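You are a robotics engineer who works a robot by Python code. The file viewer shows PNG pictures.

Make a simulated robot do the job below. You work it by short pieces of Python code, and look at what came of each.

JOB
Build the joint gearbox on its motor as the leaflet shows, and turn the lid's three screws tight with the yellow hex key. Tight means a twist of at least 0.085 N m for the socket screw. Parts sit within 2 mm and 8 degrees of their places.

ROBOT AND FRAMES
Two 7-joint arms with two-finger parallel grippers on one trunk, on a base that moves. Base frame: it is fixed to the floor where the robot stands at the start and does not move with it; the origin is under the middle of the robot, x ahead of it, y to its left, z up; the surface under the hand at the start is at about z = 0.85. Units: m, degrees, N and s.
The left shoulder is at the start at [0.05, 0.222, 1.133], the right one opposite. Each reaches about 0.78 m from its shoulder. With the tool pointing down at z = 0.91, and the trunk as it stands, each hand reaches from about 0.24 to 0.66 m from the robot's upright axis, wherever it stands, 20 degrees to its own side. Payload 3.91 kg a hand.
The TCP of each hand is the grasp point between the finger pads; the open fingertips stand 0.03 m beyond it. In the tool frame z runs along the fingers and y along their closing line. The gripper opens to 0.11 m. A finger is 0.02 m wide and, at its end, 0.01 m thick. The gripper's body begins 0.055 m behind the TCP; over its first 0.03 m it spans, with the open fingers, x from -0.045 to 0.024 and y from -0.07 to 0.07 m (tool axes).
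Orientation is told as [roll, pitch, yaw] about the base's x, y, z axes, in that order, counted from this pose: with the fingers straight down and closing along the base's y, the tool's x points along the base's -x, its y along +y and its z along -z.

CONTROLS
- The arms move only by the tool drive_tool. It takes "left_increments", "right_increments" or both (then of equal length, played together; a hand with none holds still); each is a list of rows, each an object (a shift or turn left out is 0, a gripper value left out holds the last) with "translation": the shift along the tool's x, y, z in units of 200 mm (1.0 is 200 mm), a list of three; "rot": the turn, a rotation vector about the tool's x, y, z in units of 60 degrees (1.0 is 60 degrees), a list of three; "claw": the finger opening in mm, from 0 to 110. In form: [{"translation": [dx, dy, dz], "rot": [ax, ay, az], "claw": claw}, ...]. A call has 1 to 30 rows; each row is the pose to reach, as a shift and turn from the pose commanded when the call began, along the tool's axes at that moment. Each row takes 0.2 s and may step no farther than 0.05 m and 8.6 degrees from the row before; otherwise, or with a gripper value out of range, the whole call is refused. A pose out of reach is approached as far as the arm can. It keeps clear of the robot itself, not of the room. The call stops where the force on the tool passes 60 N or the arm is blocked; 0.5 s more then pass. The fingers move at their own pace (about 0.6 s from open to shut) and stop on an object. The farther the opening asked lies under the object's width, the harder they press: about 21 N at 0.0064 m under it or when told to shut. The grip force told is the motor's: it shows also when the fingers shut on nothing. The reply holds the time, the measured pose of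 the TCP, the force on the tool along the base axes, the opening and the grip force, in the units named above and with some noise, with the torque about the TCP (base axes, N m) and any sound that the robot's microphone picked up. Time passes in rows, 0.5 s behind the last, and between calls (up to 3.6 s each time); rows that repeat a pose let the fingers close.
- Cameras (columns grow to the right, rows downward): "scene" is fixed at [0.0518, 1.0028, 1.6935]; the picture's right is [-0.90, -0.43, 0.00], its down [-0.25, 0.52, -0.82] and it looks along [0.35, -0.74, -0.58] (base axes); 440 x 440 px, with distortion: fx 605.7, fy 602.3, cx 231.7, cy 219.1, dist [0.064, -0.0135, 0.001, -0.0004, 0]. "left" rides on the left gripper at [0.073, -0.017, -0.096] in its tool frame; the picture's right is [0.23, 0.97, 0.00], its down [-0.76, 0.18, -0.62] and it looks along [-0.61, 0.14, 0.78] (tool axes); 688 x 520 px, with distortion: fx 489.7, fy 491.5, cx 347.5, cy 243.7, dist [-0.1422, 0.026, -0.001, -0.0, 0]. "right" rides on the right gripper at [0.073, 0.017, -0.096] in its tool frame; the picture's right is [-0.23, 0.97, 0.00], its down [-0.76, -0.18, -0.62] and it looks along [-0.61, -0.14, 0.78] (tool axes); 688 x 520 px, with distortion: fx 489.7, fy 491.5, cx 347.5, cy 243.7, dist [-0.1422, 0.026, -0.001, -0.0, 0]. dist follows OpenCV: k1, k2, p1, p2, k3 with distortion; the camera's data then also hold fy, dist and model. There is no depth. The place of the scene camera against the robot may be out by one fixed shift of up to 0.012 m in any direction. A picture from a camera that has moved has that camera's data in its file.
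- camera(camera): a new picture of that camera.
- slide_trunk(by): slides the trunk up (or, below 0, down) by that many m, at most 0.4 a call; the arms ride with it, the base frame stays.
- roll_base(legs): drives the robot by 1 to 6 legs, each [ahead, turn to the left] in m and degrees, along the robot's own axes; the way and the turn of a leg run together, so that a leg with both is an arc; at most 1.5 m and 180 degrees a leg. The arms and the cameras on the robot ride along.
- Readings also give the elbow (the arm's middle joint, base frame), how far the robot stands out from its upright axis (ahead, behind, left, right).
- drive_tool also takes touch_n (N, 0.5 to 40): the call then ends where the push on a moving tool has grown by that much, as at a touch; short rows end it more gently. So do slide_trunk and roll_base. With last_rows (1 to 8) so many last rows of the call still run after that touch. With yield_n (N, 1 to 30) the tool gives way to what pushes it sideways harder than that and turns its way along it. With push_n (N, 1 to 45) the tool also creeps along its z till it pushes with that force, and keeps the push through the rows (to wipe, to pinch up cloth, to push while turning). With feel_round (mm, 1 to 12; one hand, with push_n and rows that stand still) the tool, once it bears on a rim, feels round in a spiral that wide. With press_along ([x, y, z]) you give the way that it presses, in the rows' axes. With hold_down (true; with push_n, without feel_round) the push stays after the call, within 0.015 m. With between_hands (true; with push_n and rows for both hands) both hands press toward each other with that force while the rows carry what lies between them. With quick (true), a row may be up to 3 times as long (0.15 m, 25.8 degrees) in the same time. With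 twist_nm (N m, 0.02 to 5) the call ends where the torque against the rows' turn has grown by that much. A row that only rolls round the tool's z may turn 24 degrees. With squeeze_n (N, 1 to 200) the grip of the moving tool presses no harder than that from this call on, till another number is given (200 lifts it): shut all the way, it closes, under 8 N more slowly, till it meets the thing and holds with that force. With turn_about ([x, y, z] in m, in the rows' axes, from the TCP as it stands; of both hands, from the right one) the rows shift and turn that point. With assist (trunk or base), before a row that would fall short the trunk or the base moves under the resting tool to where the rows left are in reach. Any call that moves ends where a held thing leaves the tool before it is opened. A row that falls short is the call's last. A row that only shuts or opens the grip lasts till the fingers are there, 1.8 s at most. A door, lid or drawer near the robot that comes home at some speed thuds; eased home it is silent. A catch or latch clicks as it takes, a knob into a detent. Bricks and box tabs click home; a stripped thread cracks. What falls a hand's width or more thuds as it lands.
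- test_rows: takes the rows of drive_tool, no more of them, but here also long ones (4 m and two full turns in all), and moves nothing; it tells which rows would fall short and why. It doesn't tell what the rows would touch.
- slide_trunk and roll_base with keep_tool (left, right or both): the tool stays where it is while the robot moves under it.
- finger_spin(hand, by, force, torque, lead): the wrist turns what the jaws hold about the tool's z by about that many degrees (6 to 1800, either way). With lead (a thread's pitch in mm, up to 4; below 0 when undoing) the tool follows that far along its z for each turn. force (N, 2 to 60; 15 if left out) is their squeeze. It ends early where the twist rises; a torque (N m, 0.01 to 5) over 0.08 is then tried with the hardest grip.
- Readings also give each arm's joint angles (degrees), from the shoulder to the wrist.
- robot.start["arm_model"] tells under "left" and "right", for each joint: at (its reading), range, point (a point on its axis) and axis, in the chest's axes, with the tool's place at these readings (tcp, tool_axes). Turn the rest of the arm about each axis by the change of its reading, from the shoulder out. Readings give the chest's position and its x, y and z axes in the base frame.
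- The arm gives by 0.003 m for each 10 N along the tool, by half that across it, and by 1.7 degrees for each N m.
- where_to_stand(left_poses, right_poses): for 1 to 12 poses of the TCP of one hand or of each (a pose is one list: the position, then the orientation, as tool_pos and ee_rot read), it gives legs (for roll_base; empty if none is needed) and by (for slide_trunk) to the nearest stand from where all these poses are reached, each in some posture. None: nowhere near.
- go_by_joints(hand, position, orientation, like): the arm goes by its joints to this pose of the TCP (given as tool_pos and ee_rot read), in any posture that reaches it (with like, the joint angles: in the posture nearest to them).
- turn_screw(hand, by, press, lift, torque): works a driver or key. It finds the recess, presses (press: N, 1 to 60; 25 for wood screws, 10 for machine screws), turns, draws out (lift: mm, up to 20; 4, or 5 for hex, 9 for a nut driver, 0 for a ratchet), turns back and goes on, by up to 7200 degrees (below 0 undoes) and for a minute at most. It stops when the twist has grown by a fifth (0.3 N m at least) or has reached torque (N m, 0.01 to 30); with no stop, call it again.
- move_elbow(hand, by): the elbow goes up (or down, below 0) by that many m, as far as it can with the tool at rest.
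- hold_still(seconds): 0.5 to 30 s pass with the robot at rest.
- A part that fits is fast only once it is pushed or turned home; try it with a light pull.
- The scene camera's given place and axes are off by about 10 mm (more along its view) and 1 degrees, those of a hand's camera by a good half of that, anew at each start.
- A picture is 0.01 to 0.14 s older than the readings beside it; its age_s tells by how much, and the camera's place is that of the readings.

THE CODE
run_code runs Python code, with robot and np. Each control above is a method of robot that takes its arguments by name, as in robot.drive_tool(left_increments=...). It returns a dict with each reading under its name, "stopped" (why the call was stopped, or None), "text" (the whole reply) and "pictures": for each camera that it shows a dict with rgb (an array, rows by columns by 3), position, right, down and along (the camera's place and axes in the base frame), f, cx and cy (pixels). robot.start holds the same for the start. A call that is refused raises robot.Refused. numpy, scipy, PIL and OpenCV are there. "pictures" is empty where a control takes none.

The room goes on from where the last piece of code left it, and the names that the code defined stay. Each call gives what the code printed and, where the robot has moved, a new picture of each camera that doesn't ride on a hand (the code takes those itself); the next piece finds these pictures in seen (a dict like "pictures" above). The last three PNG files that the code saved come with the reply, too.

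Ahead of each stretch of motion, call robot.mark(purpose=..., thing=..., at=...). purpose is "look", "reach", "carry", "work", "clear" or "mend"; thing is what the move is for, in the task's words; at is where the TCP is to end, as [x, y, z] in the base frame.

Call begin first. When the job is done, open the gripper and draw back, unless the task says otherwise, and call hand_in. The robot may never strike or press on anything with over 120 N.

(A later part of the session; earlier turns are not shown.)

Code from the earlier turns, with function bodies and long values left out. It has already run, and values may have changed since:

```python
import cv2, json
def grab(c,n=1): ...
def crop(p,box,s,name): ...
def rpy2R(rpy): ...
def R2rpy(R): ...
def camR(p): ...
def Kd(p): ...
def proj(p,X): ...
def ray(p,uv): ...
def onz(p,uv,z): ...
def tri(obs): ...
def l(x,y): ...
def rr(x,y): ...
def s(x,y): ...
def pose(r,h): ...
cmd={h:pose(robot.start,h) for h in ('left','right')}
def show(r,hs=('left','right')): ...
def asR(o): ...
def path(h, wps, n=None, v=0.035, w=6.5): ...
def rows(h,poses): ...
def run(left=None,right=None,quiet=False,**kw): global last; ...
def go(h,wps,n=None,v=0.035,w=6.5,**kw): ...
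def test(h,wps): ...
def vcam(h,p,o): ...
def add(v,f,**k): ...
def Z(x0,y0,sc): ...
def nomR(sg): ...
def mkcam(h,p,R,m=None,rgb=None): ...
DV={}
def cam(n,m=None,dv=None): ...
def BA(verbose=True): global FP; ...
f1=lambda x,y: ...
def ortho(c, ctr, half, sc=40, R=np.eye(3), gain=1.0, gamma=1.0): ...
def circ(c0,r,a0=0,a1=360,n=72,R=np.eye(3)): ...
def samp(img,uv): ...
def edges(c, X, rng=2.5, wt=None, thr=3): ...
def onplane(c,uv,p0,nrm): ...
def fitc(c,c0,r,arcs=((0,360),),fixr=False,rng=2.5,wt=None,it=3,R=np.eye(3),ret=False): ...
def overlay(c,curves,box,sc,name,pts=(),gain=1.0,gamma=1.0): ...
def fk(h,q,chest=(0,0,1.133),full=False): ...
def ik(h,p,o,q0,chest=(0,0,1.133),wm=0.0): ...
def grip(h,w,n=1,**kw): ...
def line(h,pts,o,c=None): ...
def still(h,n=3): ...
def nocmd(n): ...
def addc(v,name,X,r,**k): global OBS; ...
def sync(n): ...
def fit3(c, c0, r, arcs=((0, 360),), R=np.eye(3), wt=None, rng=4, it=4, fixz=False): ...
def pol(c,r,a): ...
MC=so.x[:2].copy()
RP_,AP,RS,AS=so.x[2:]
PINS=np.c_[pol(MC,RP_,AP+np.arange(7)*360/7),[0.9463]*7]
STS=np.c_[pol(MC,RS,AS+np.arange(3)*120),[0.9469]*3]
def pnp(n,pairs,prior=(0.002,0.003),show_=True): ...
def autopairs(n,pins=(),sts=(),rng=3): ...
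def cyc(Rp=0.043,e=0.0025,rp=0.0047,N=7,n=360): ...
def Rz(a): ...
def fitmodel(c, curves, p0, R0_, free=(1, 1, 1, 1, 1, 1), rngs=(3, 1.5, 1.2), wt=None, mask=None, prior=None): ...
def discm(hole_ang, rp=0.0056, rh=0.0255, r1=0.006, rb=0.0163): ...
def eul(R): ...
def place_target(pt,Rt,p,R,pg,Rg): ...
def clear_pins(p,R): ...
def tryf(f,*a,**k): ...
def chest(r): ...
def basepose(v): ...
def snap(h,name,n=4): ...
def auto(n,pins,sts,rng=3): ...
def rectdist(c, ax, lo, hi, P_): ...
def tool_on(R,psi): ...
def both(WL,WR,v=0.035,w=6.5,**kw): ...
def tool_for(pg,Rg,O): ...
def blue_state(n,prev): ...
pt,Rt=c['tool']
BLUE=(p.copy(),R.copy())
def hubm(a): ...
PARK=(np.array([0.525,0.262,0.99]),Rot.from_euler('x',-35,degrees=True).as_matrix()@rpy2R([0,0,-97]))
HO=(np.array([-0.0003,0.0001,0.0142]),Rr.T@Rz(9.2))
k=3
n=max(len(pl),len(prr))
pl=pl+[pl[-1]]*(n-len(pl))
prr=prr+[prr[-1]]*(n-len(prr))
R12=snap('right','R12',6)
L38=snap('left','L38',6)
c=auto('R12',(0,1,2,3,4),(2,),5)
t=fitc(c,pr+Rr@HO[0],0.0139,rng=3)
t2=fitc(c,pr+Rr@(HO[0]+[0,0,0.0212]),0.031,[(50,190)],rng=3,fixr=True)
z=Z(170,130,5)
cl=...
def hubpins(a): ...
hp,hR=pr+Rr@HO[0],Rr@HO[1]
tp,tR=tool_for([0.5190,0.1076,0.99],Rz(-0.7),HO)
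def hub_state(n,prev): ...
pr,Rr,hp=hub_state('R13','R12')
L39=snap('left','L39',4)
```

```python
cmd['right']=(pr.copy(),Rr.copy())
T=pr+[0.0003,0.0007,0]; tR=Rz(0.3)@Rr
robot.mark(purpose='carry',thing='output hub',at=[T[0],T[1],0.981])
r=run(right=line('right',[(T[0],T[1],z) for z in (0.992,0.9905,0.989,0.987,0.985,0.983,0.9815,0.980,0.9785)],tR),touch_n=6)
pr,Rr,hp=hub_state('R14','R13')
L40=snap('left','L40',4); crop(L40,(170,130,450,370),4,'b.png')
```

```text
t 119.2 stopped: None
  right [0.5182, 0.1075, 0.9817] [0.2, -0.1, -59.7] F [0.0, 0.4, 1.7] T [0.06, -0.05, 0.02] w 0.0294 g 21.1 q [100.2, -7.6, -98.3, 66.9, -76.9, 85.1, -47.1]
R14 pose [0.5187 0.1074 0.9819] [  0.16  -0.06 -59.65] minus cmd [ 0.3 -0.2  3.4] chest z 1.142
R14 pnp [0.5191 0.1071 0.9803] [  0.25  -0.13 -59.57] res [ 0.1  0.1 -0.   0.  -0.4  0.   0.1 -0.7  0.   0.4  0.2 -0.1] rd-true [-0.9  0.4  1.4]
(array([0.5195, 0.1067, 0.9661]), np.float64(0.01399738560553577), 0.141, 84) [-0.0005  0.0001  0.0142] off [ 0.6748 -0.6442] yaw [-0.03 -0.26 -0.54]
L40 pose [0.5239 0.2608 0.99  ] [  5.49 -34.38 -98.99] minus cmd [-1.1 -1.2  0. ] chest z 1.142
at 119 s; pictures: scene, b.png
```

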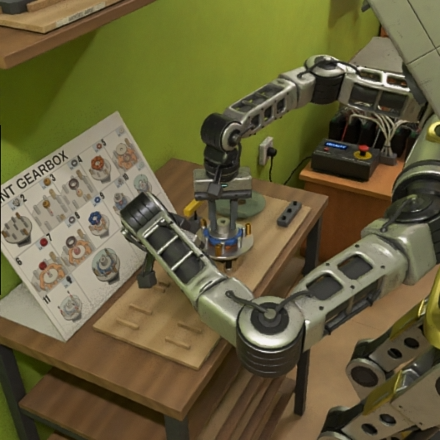

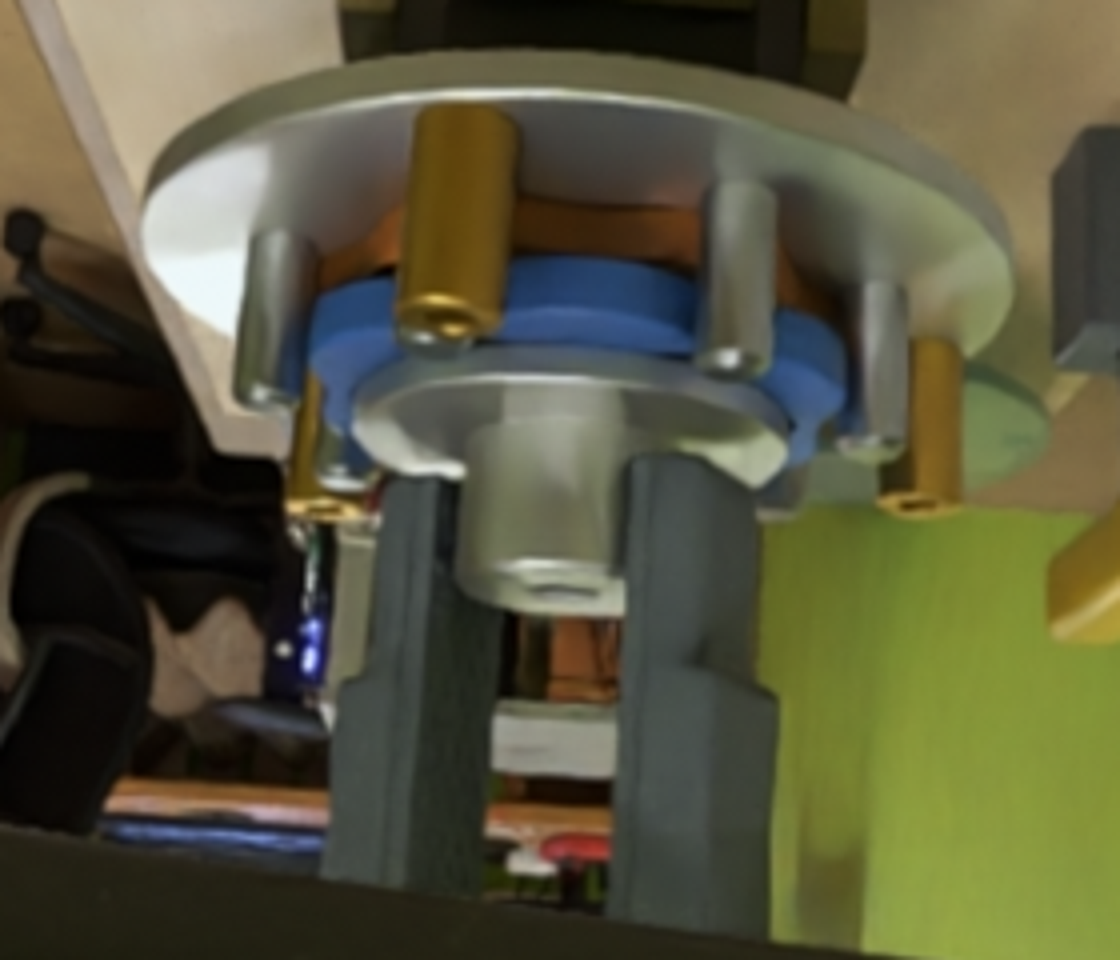

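```python
cmd['right']=(pr.copy(),Rr.copy())
robot.mark(purpose='clear',thing='output hub',at=(pr+[0,0,0.03]).tolist())
r=run(right=[(pr+[0,0,0.0008],Rr,38)])
LIDC=np.array([0.576,-0.095,0.8778]); oL=(0,0,5.2); RL=rpy2R(oL)
GL=LIDC-RL@[0,0.0378,0.027]
robot.mark(purpose='reach',thing='lid',at=(GL+[0,0,0.03]).tolist())
r=go('right',[(pr+[0,0,0.028],(0,0,-58),40),((0.555,-0.03,1.005),(0,0,-20),52),(GL+[0,0,0.06],oL,60),(GL+[0,0,0.03],oL,60)],v=0.035)
R15=snap('right','R15',6); crop(R15,(150,0,688,340),2.7,'a.png')
L41=snap('left','L41',4); crop(L41,(170,130,450,370),4,'b.png')
```

```text
t 119.8 stopped: None
  right [0.5164, 0.1069, 0.9809] [0.2, -0.1, -59.7] F [0.5, -0.4, 0.6] T [0.01, 0.0, 0.0] w 0.0382 g 0.1 q [100.2, -7.4, -98.4, 67.4, -77.0, 85.0, -46.8]
t 123.2 stopped: None
  right [0.5786, -0.1328, 0.9344] [0.0, 0.5, 5.1] F [0.6, -0.4, 1.0] T [-0.02, 0.02, -0.01] w 0.0593 g 0.0 q [94.7, 29.8, -100.1, 84.2, -84.7, 83.0, -131.3]
R15 pose [ 0.5795 -0.1328  0.9334] [0.02 0.51 5.15] minus cmd [ 0.1 -0.2 -1.4] chest z 1.1414
L41 pose [0.524  0.2608 0.9905] [  5.49 -34.39 -98.96] minus cmd [-1.  -1.2  0.5] chest z 1.1414
at 123 s; pictures: scene, a.png, b.png
```

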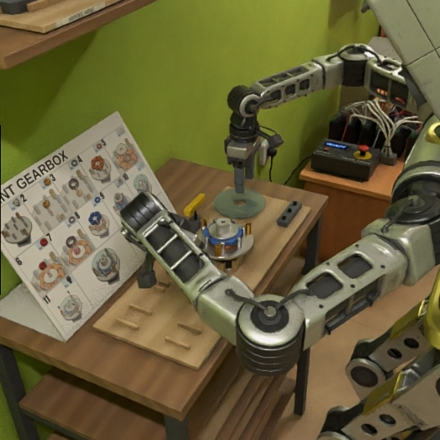

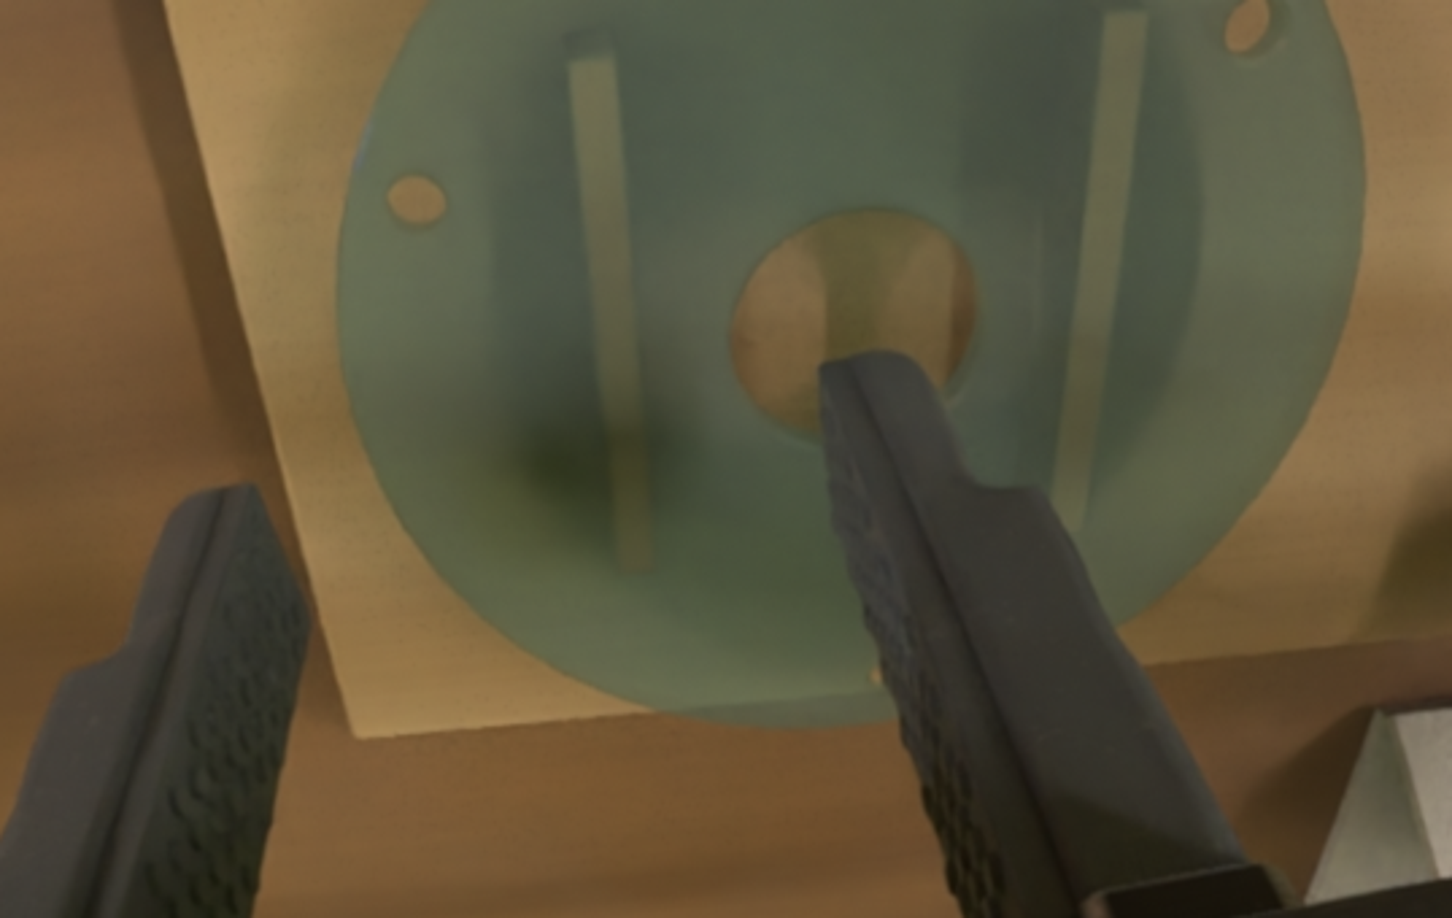

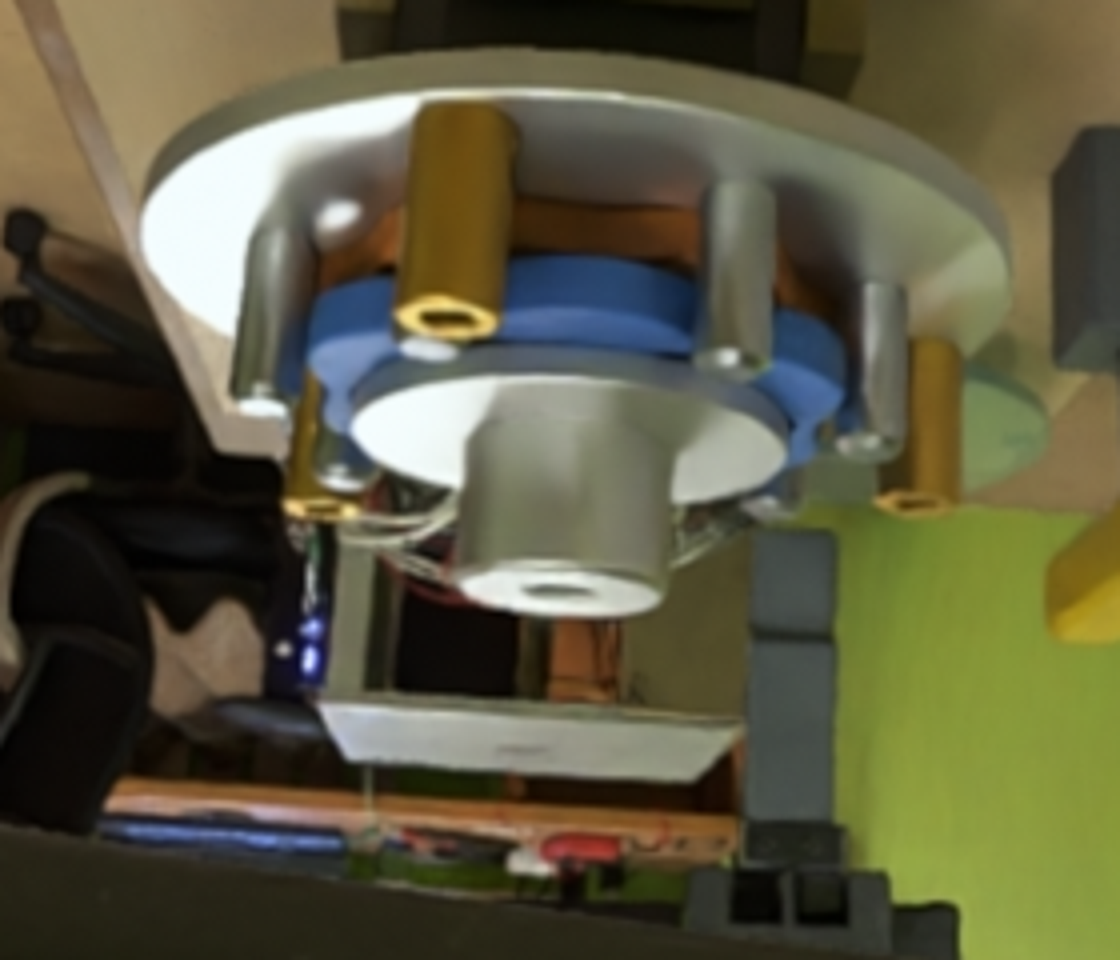

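```python
z=Z(150,0,2.7)
add('R15',z,cornerRF=(356,739),lfBR=(1375,712))
BA(False); c=cam('R15'); pr,Rr=c['tool']; print(pr,DV['R15']*1e3)
for zz in (0.874,0.876,0.878):
    print(zz,fitc(c,[0.576,-0.095,zz],0.063,[(-110,-5),(45,105)],rng=4),fitc(c,[0.576,-0.095,zz],0.016,[(130,290)],rng=4))
I=ortho(c,[0.565,-0.10,0.8778],0.06,11); I.save('a.png')
crop(R15,(280,55,330,100),16,'b.png'); crop(R15,(590,0,640,40),16,'c.png')
```

```text
[ 0.5795 -0.1333  0.9335] [-0.0085 -0.5152  0.1141  0.1756 -0.2533 -1.0631]
0.874 (array([ 0.5786, -0.0996,  0.874 ]), np.float64(0.059510881297842044), 0.186, 13) (array([ 0.5772, -0.0946,  0.874 ]), np.float64(0.015444653007687128), 0.16, 20)
0.876 (array([ 0.5776, -0.0942,  0.876 ]), np.float64(0.06432872526752094), 0.134, 41) (array([ 0.5767, -0.0947,  0.876 ]), np.float64(0.015447686854969231), 0.215, 27)
0.878 (array([ 0.5766, -0.0946,  0.878 ]), np.float64(0.06348353636807595), 0.122, 41) (array([ 0.5768, -0.0945,  0.878 ]), np.float64(0.015644258001366693), 0.159, 36)
at 123 s; pictures: a.png, b.png, c.png
```

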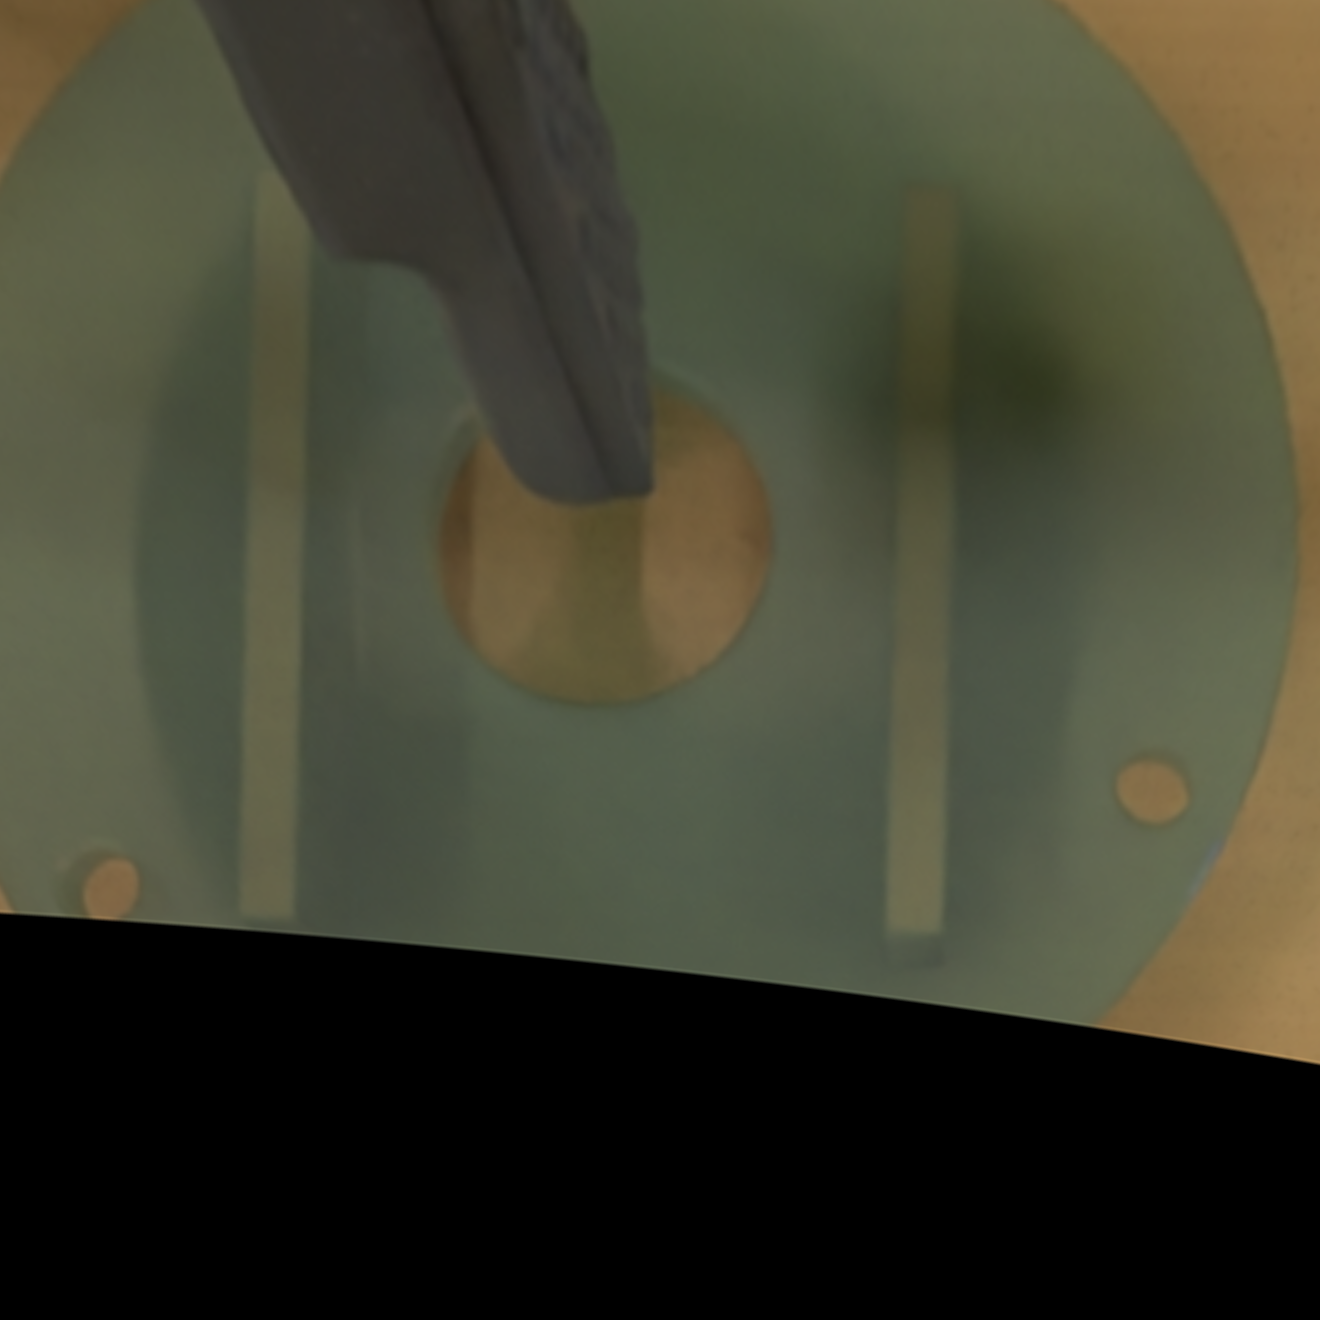

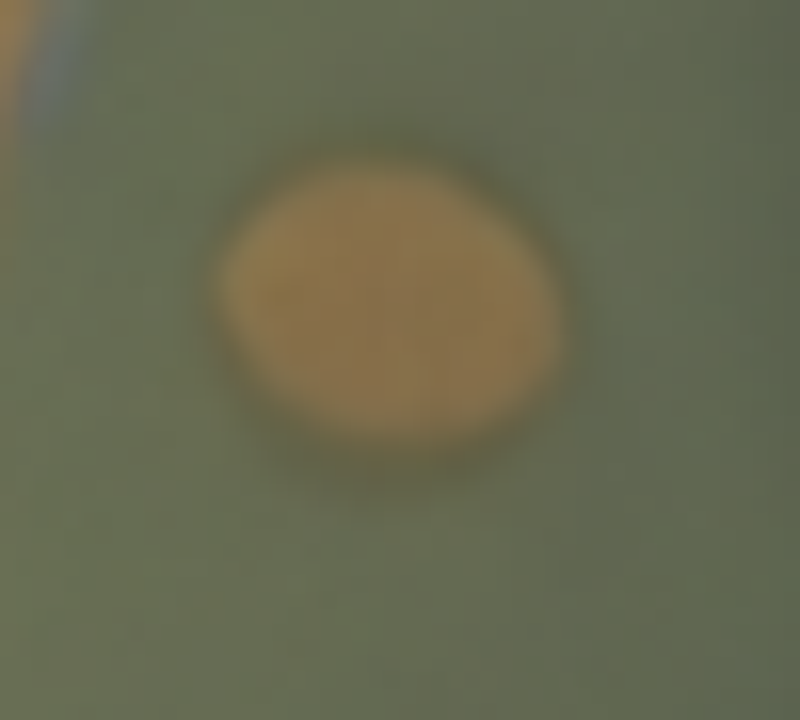

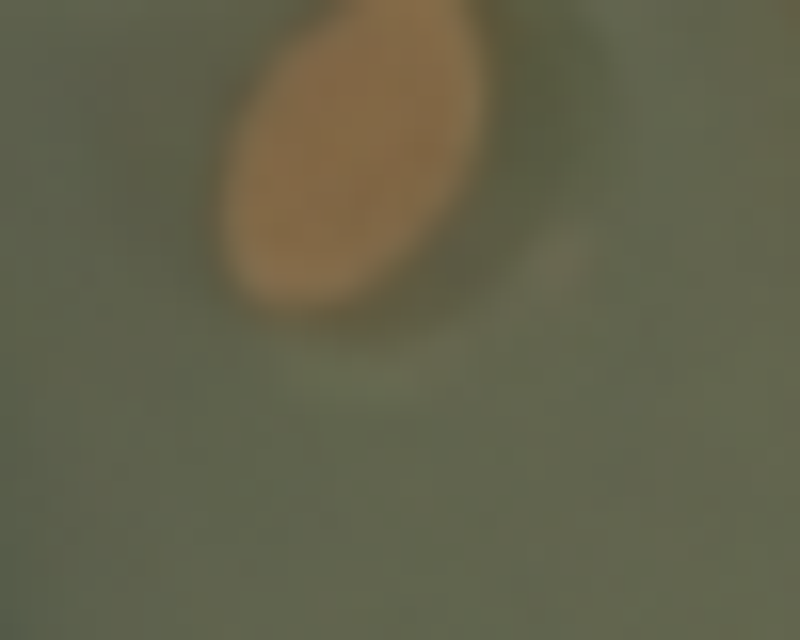

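```python
cmd['right']=(pr.copy(),Rr.copy())
LIDC=np.array([0.5759,-0.0948,0.8777]); RL=rpy2R([0,0,5.4])
GL=LIDC-RL@[0,0.0375,0.0294]
robot.mark(purpose='reach',thing='lid',at=GL.tolist())
r=run(right=line('right',[(GL[0],GL[1],z) for z in (0.926,0.918,0.912,0.9085,0.907)],RL,58),touch_n=4)
R16=snap('right','R16',6); c=cam('R16'); pr,Rr=c['tool']
def lidm(arcs_top,arcs_hole_top,arcs_hole_bot):
    return [circ([0,0,0.002],0.0625,a,b,n=int((b-a)/2)) for a,b in arcs_top]+[circ([0,0,0.002],0.0155,a,b,n=int((b-a)/4)) for a,b in arcs_hole_top]+[circ([0,0,-0.002],0.0155,a,b,n=int((b-a)/4)) for a,b in arcs_hole_bot]
def holec(c,X,rng=3,wt=(1,0,-1)):
    # centre of the lens-shaped see-through patch of a lid hole
    E=edges(c,circ(X,0.0028),rng,wt); el=cv2.fitEllipse(E.astype(np.float32)); return np.array(el[0])
crop(R16,(150,0,688,340),2.7,'a.png')
print(fitc(c,[*LIDC[:2],0.8797],0.0625,[(-125,-100),(-70,0)],rng=6),fitc(c,[*LIDC[:2],0.8797],0.0155,[(130,230)],rng=6))
```

```text
t 124.9 stopped: None
  right [0.578, -0.1309, 0.9077] [0.2, 0.2, 5.5] F [-0.1, -0.9, -0.9] T [0.03, -0.01, 0.01] w 0.0584 g 0.0 q [92.1, 29.4, -101.1, 84.3, -86.9, 80.1, -131.0]
R16 pose [ 0.5785 -0.1301  0.9081] [0.19 0.23 5.59] minus cmd [-1.   2.1  1.1] chest z 1.1414
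(array([ 0.576 , -0.0943,  0.8797]), np.float64(0.06289076984971849), 0.102, 23) (array([ 0.5754, -0.0943,  0.8797]), np.float64(0.014956790449272611), 0.179, 22)
at 125 s; pictures: scene, a.png
```

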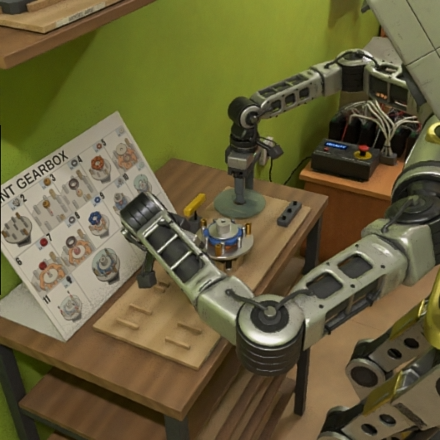

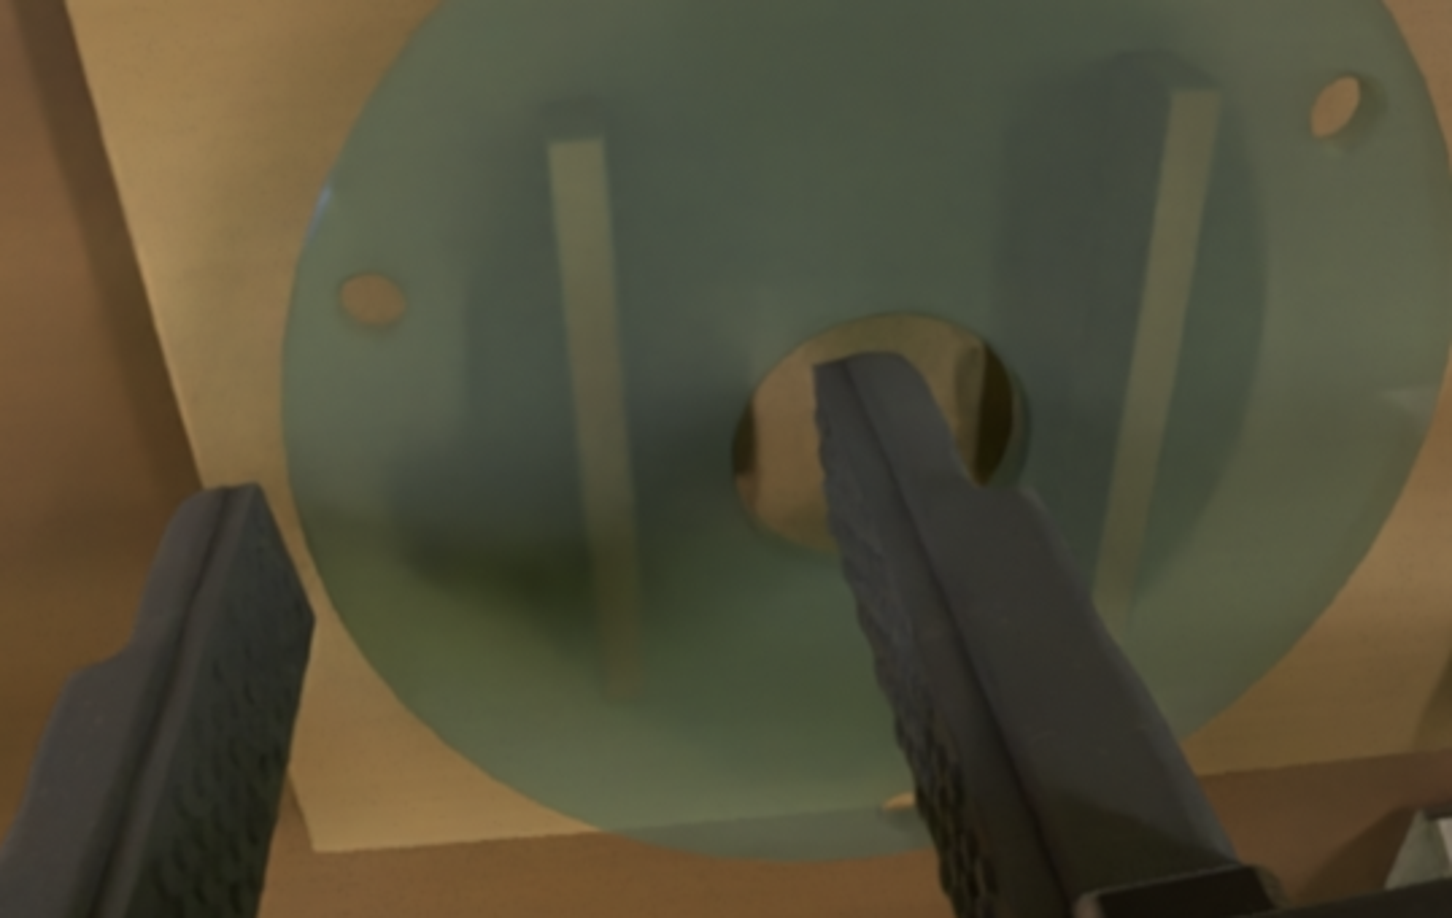

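```python
z=Z(150,0,2.7)
def lid_from(c,uv1,uv2,nrm=np.array([0,0,1.])):
    # uv1: hole at lid angle 240, uv2: hole at 120 ; level lid
    from scipy.optimize import brentq
    f=lambda zz:np.linalg.norm(onz(c,uv1,zz)-onz(c,uv2,zz))-0.055*np.sqrt(3)
    zz=brentq(f,c['position'][2]-0.3,c['position'][2]-0.05); a,b=onz(c,uv1,zz),onz(c,uv2,zz)
    d=(b-a)/np.linalg.norm(b-a); n=np.array([d[1],-d[0],0])
    return (a+b)/2+0.0275*n,np.degrees(np.arctan2(n[1],n[0]))
lc,la=lid_from(c,z(374,301),z(1336,106)); print(lc,la,Rr.T@(lc-pr))
cmd['right']=(pr.copy(),Rr.copy())
RL=rpy2R([0,0,la]); g=lc-RL@[0,0.0372,0.0290]; print((g-pr)*1e3)
r=run(right=[(g,RL,56),(g,RL,55),(g,RL,0)])
R17=snap('right','R17',6); crop(R17,(150,0,688,340),2.7,'a.png')
```

```text
[ 0.5761 -0.0942  0.8777] 5.641198613590823 [-0.0012  0.0359  0.0305]
[ 1.2578 -1.1175 -1.3415]
t 126.3 stopped: None
  right [0.5787, -0.1306, 0.9054] [-0.2, -0.5, 5.5] F [-0.7, -0.1, -1.0] T [-0.04, -0.01, 0.0] w 0.0498 g 21.6 q [92.0, 29.4, -101.4, 84.5, -87.7, 79.6, -130.6]
R17 pose [ 0.5795 -0.1293  0.9056] [-0.18 -0.49  5.56] minus cmd [-0.2  1.8 -1.1] chest z 1.1414
at 126 s; pictures: scene, a.png
```

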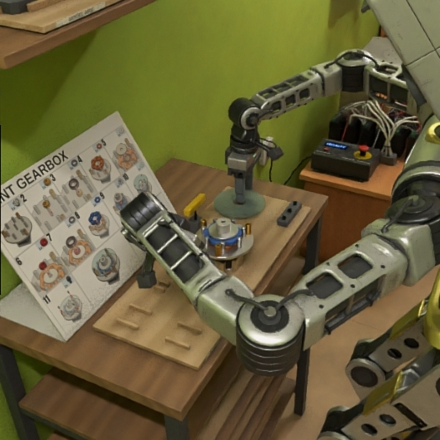

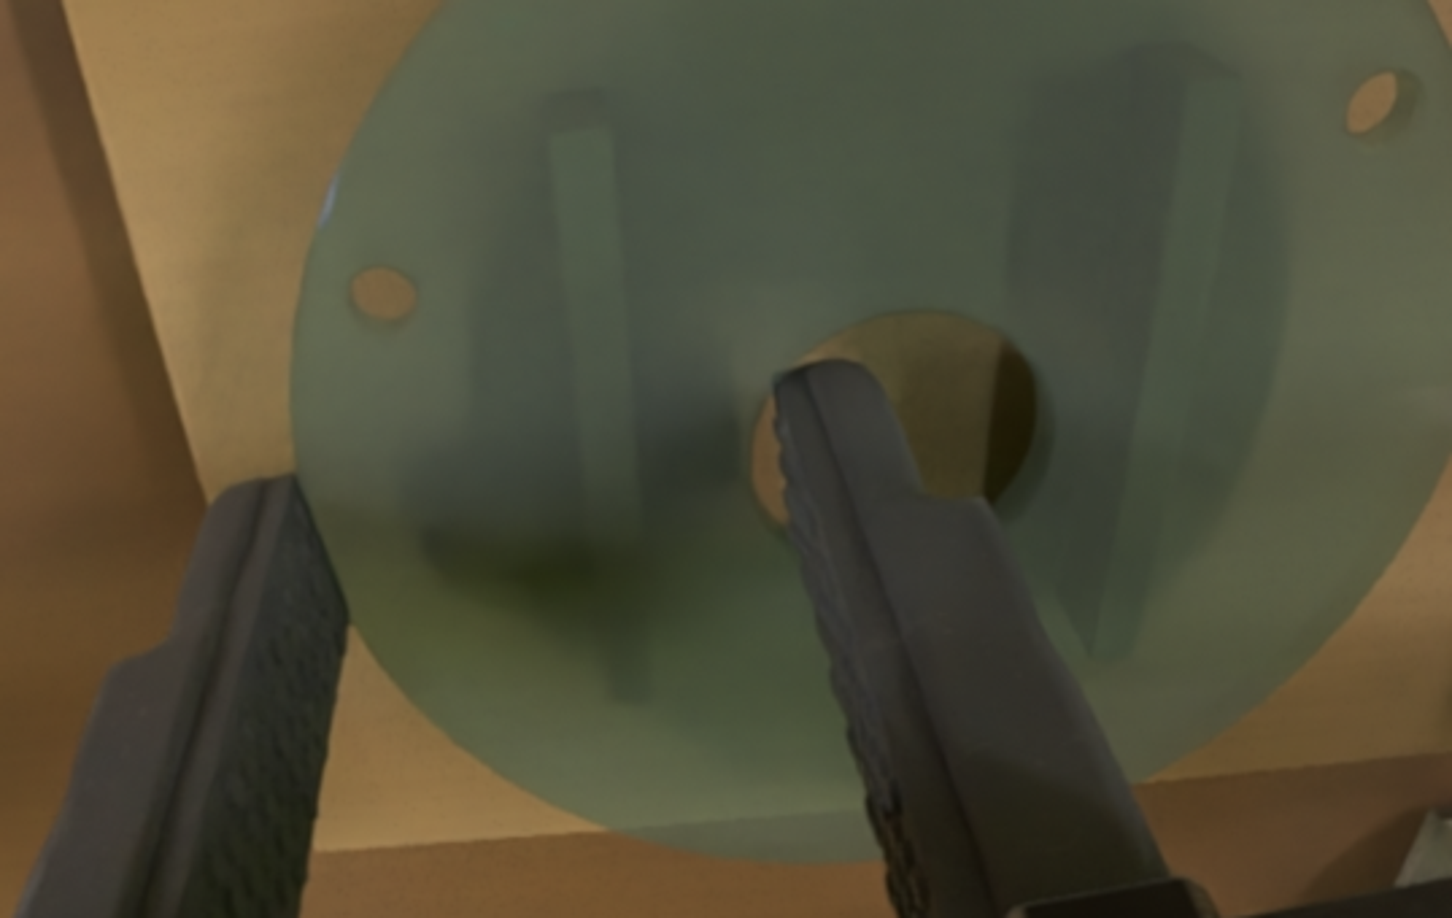

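```python
c=cam('R17'); pr,Rr=c['tool']; cmd['right']=(pr.copy(),Rr.copy())
lc,la=lid_from(c,z(384,295),z(1372,102)); print(lc,la,Rr.T@(lc-pr))
robot.mark(purpose='carry',thing='lid',at=(pr+[0,0,0.05]).tolist())
r=go('right',[(pr+[0,0,0.05],Rr)],n=5)
R18=snap('right','R18',6); crop(R18,(150,0,688,340),2.7,'a.png')
```

```text
[ 0.5761 -0.0921  0.8777] 5.411919449240608 [0.0001 0.0375 0.0277]
t 127.8 stopped: None
  right [0.5788, -0.13, 0.9578] [-0.2, -0.5, 5.5] F [-0.1, -0.2, -1.4] T [-0.04, -0.01, -0.03] w 0.0498 g 21.1 q [96.7, 30.0, -98.5, 85.3, -84.3, 85.2, -130.7]
R18 pose [ 0.5788 -0.13    0.9581] [-0.22 -0.47  5.54] minus cmd [-0.7 -0.6  2.5] chest z 1.1414
at 128 s; pictures: scene, a.png
```

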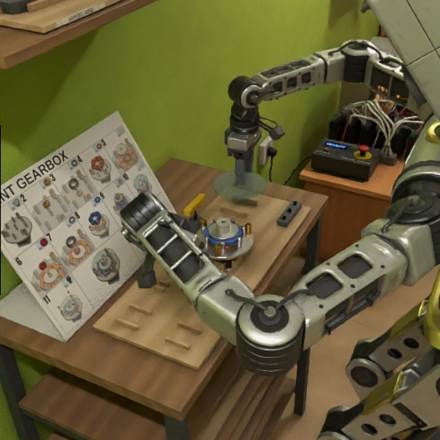

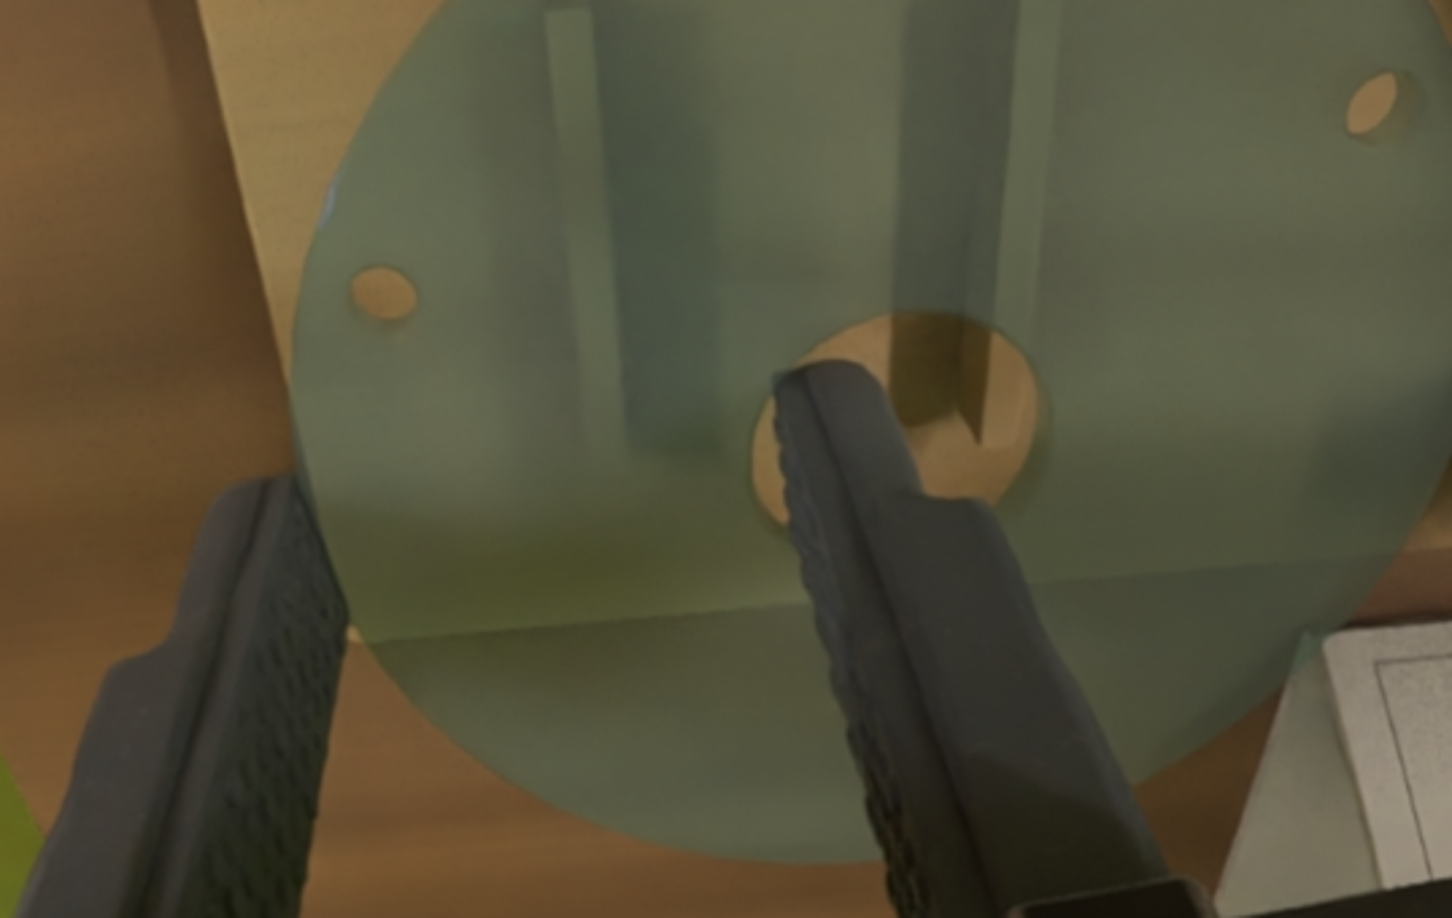

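```python
LO=(Rr.T@(lc-pr),Rr.T@Rz(la))
sync('R18')
tp,tR=tool_for([*MC,0.9661+0.0025+0.004],Rz(AS),LO); print(tp,R2rpy(tR))
robot.mark(purpose='carry',thing='lid',at=tp.tolist())
p=cmd['right'][0]
r=go('right',[(p+[-0.005,0.015,0.045],(0,-0.4,3)),((0.522,0.03,1.02),tR),(tp+[0,0,0.012],tR),(tp,tR)],v=0.025)
R19=snap('right','R19',6); crop(R19,(150,0,688,340),2.7,'a.png')
L42=snap('left','L42',4); crop(L42,(170,130,450,370),4.5,'b.png')
```

```text
sync [-0.7289 -0.6346  2.4862] [ 0.5788 -0.13    0.9581] [-0.22   -0.4711  5.5422]
[0.5094 0.0711 1.0004] [ -0.1824  -0.4906 -14.2635]
t 130.7 stopped: None
  right [0.5097, 0.0699, 0.9986] [0.0, -0.5, -14.4] F [0.2, -0.5, 0.4] T [0.0, -0.01, 0.05] w 0.0498 g 21.2 q [100.7, 0.7, -95.2, 77.8, -79.1, 87.3, -89.1]
R19 pose [0.51   0.0697 0.9989] [  0.03  -0.53 -14.39] minus cmd [ 0.6 -1.4 -1.5] chest z 1.1431
L42 pose [0.5241 0.2609 0.9903] [  5.54 -34.39 -98.98] minus cmd [-0.9 -1.1  0.3] chest z 1.1431
at 131 s; pictures: scene, a.png, b.png
```

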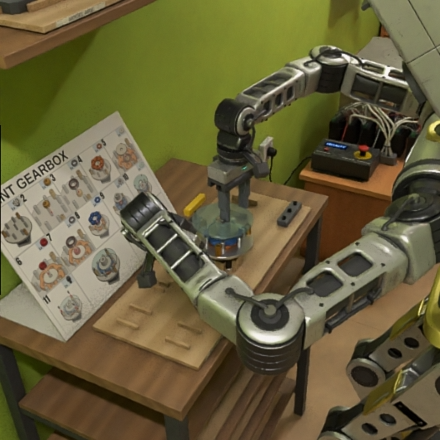

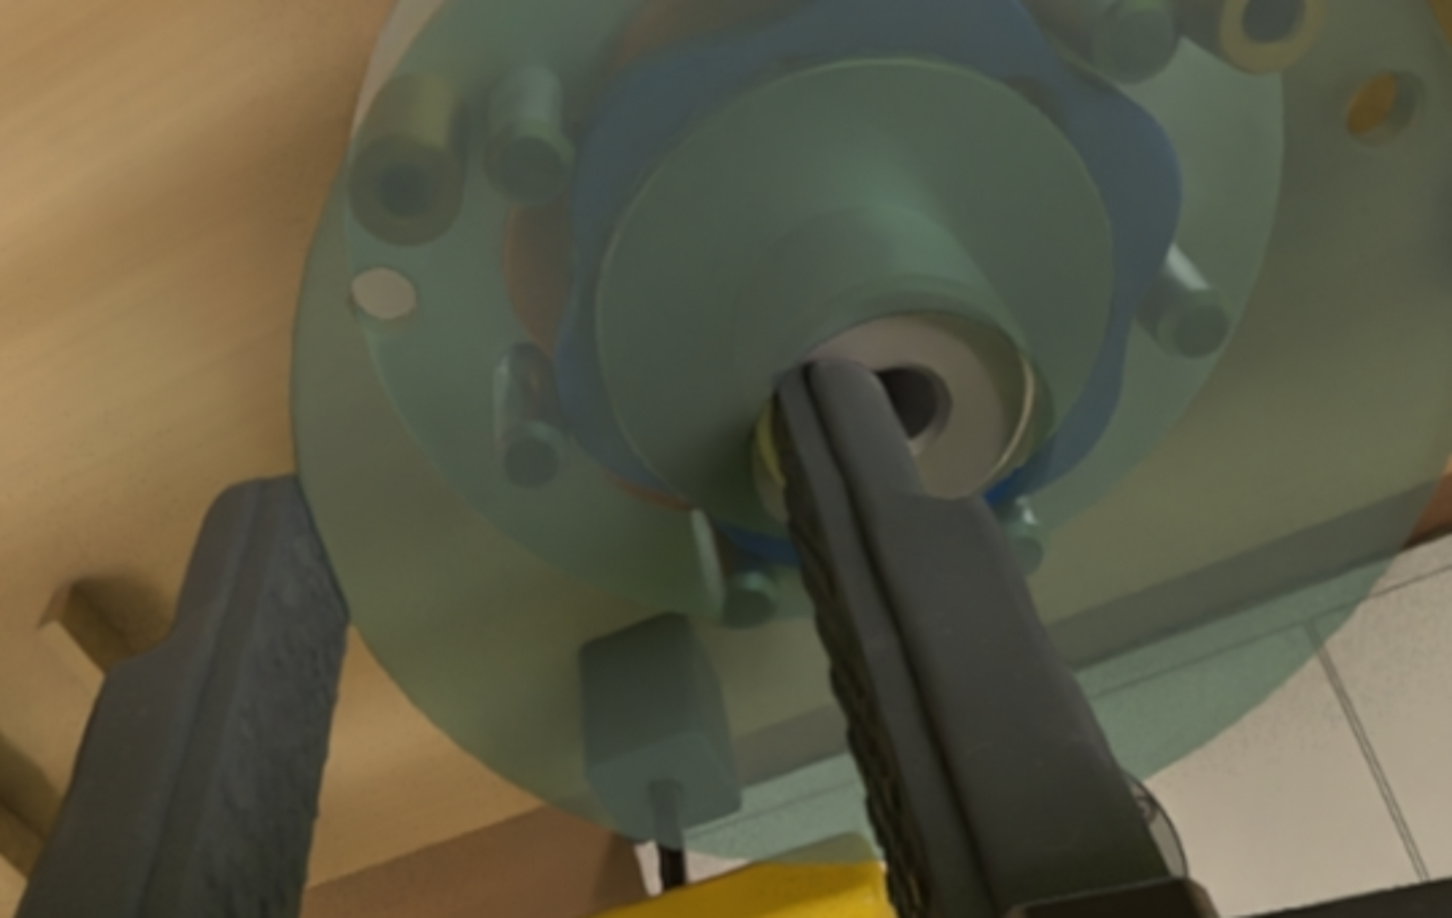

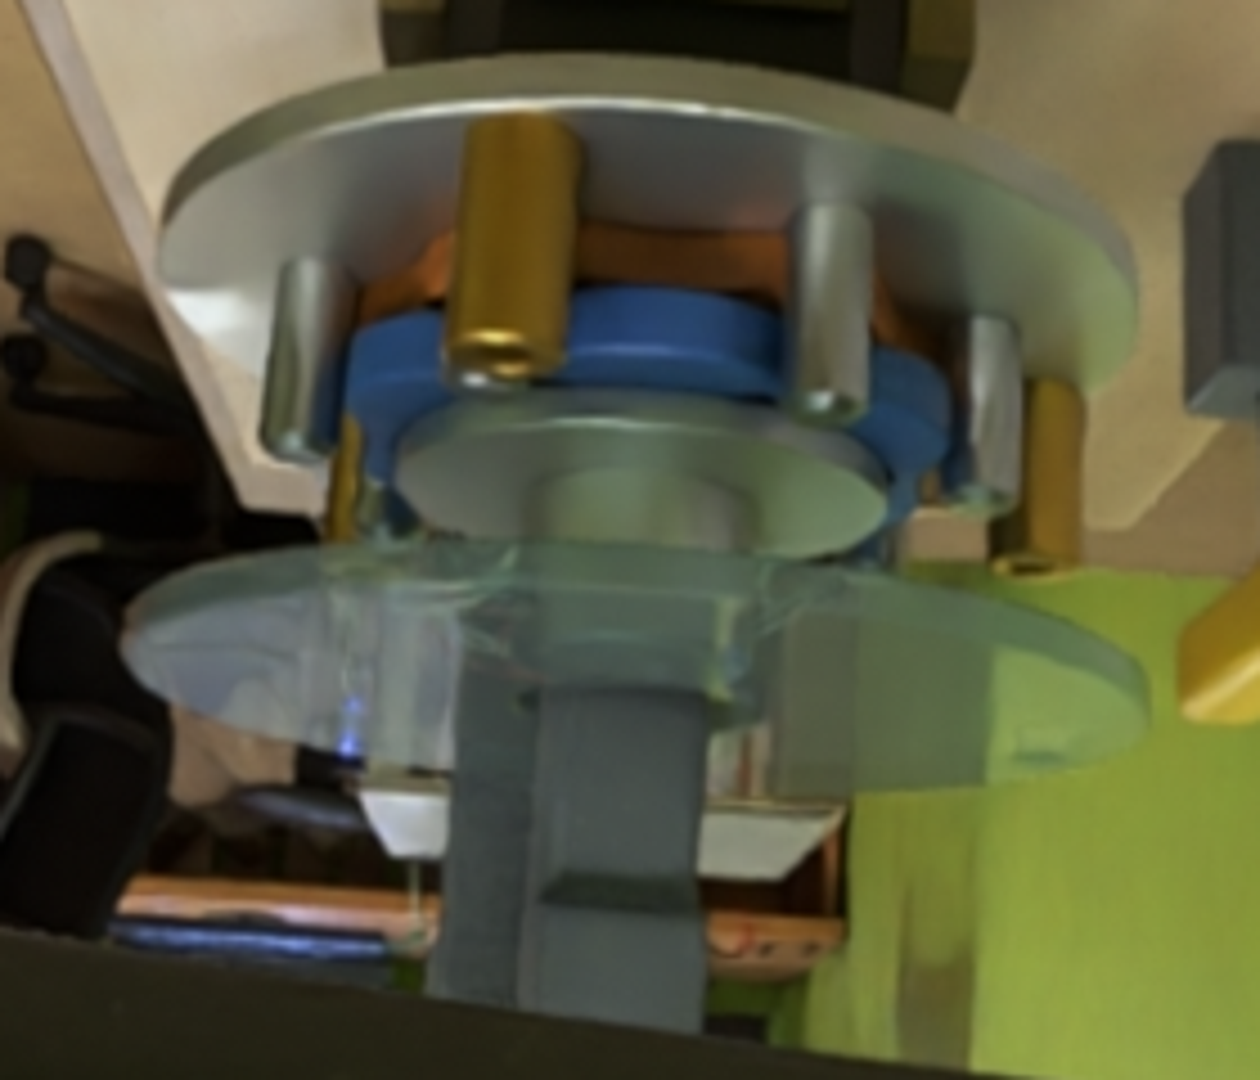

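```python
z=Z(150,0,2.7)
pairs=[(STS[2],z(403,188)),(PINS[4],z(528,171)),(PINS[5],z(532,460)),(PINS[6],z(748,603)),(PINS[1],z(1195,325)),(PINS[2],z(1131,48)),(STS[1],z(1272,15))]
c=pnp('R19',pairs); pr,Rr=c['tool']
lc,la=lid_from(c,z(384,294),z(1372,103)); print(lc,la,Rr.T@(lc-pr),pr+Rr@LO[0],eul(Rr@LO[1]))
print('boss',fitc(c,[*MC,0.9665],0.0139,[(60,150)],rng=4,fixr=True),'flange',fitc(c,[*MC,0.946],0.031,[(100,290)],rng=3))
HUBC=np.array([0.5192,0.107])
overlay(c,[circ([*HUBC,0.9665],0.0139),circ([*HUBC,0.9665],0.0055),circ([*HUBC,0.946],0.031),circ([*MC,0.9222],0.0625,n=200)]+[circ(q,0.0036) for q in PINS]+[circ(q,0.0028) for q in STS],(260,0,688,280),3.4,'a.png',gain=1.5)
```

```text
R19 pnp [0.5105 0.0701 0.9993] [ -0.    -0.66 -14.56] res [ 0.4  1.7  0.1 -0.8  0.  -0.2 -1.1  0.5 -0.   1.1  0.9 -2.4 -3.7 -0.1] rd-true [-0.8 -0.2 -0.7]
[0.5202 0.1063 0.9715] -14.892553243675579 [0.0001 0.0375 0.0278] [0.5202 0.1063 0.9716] [  0.18  -0.17 -14.7 ]
boss (array([0.5201, 0.1077, 0.9665]), 0.0139, 0.063, 22) flange (array([0.5194, 0.1075, 0.946 ]), np.float64(0.03132314157990479), 0.134, 46)
at 131 s; pictures: a.png
```

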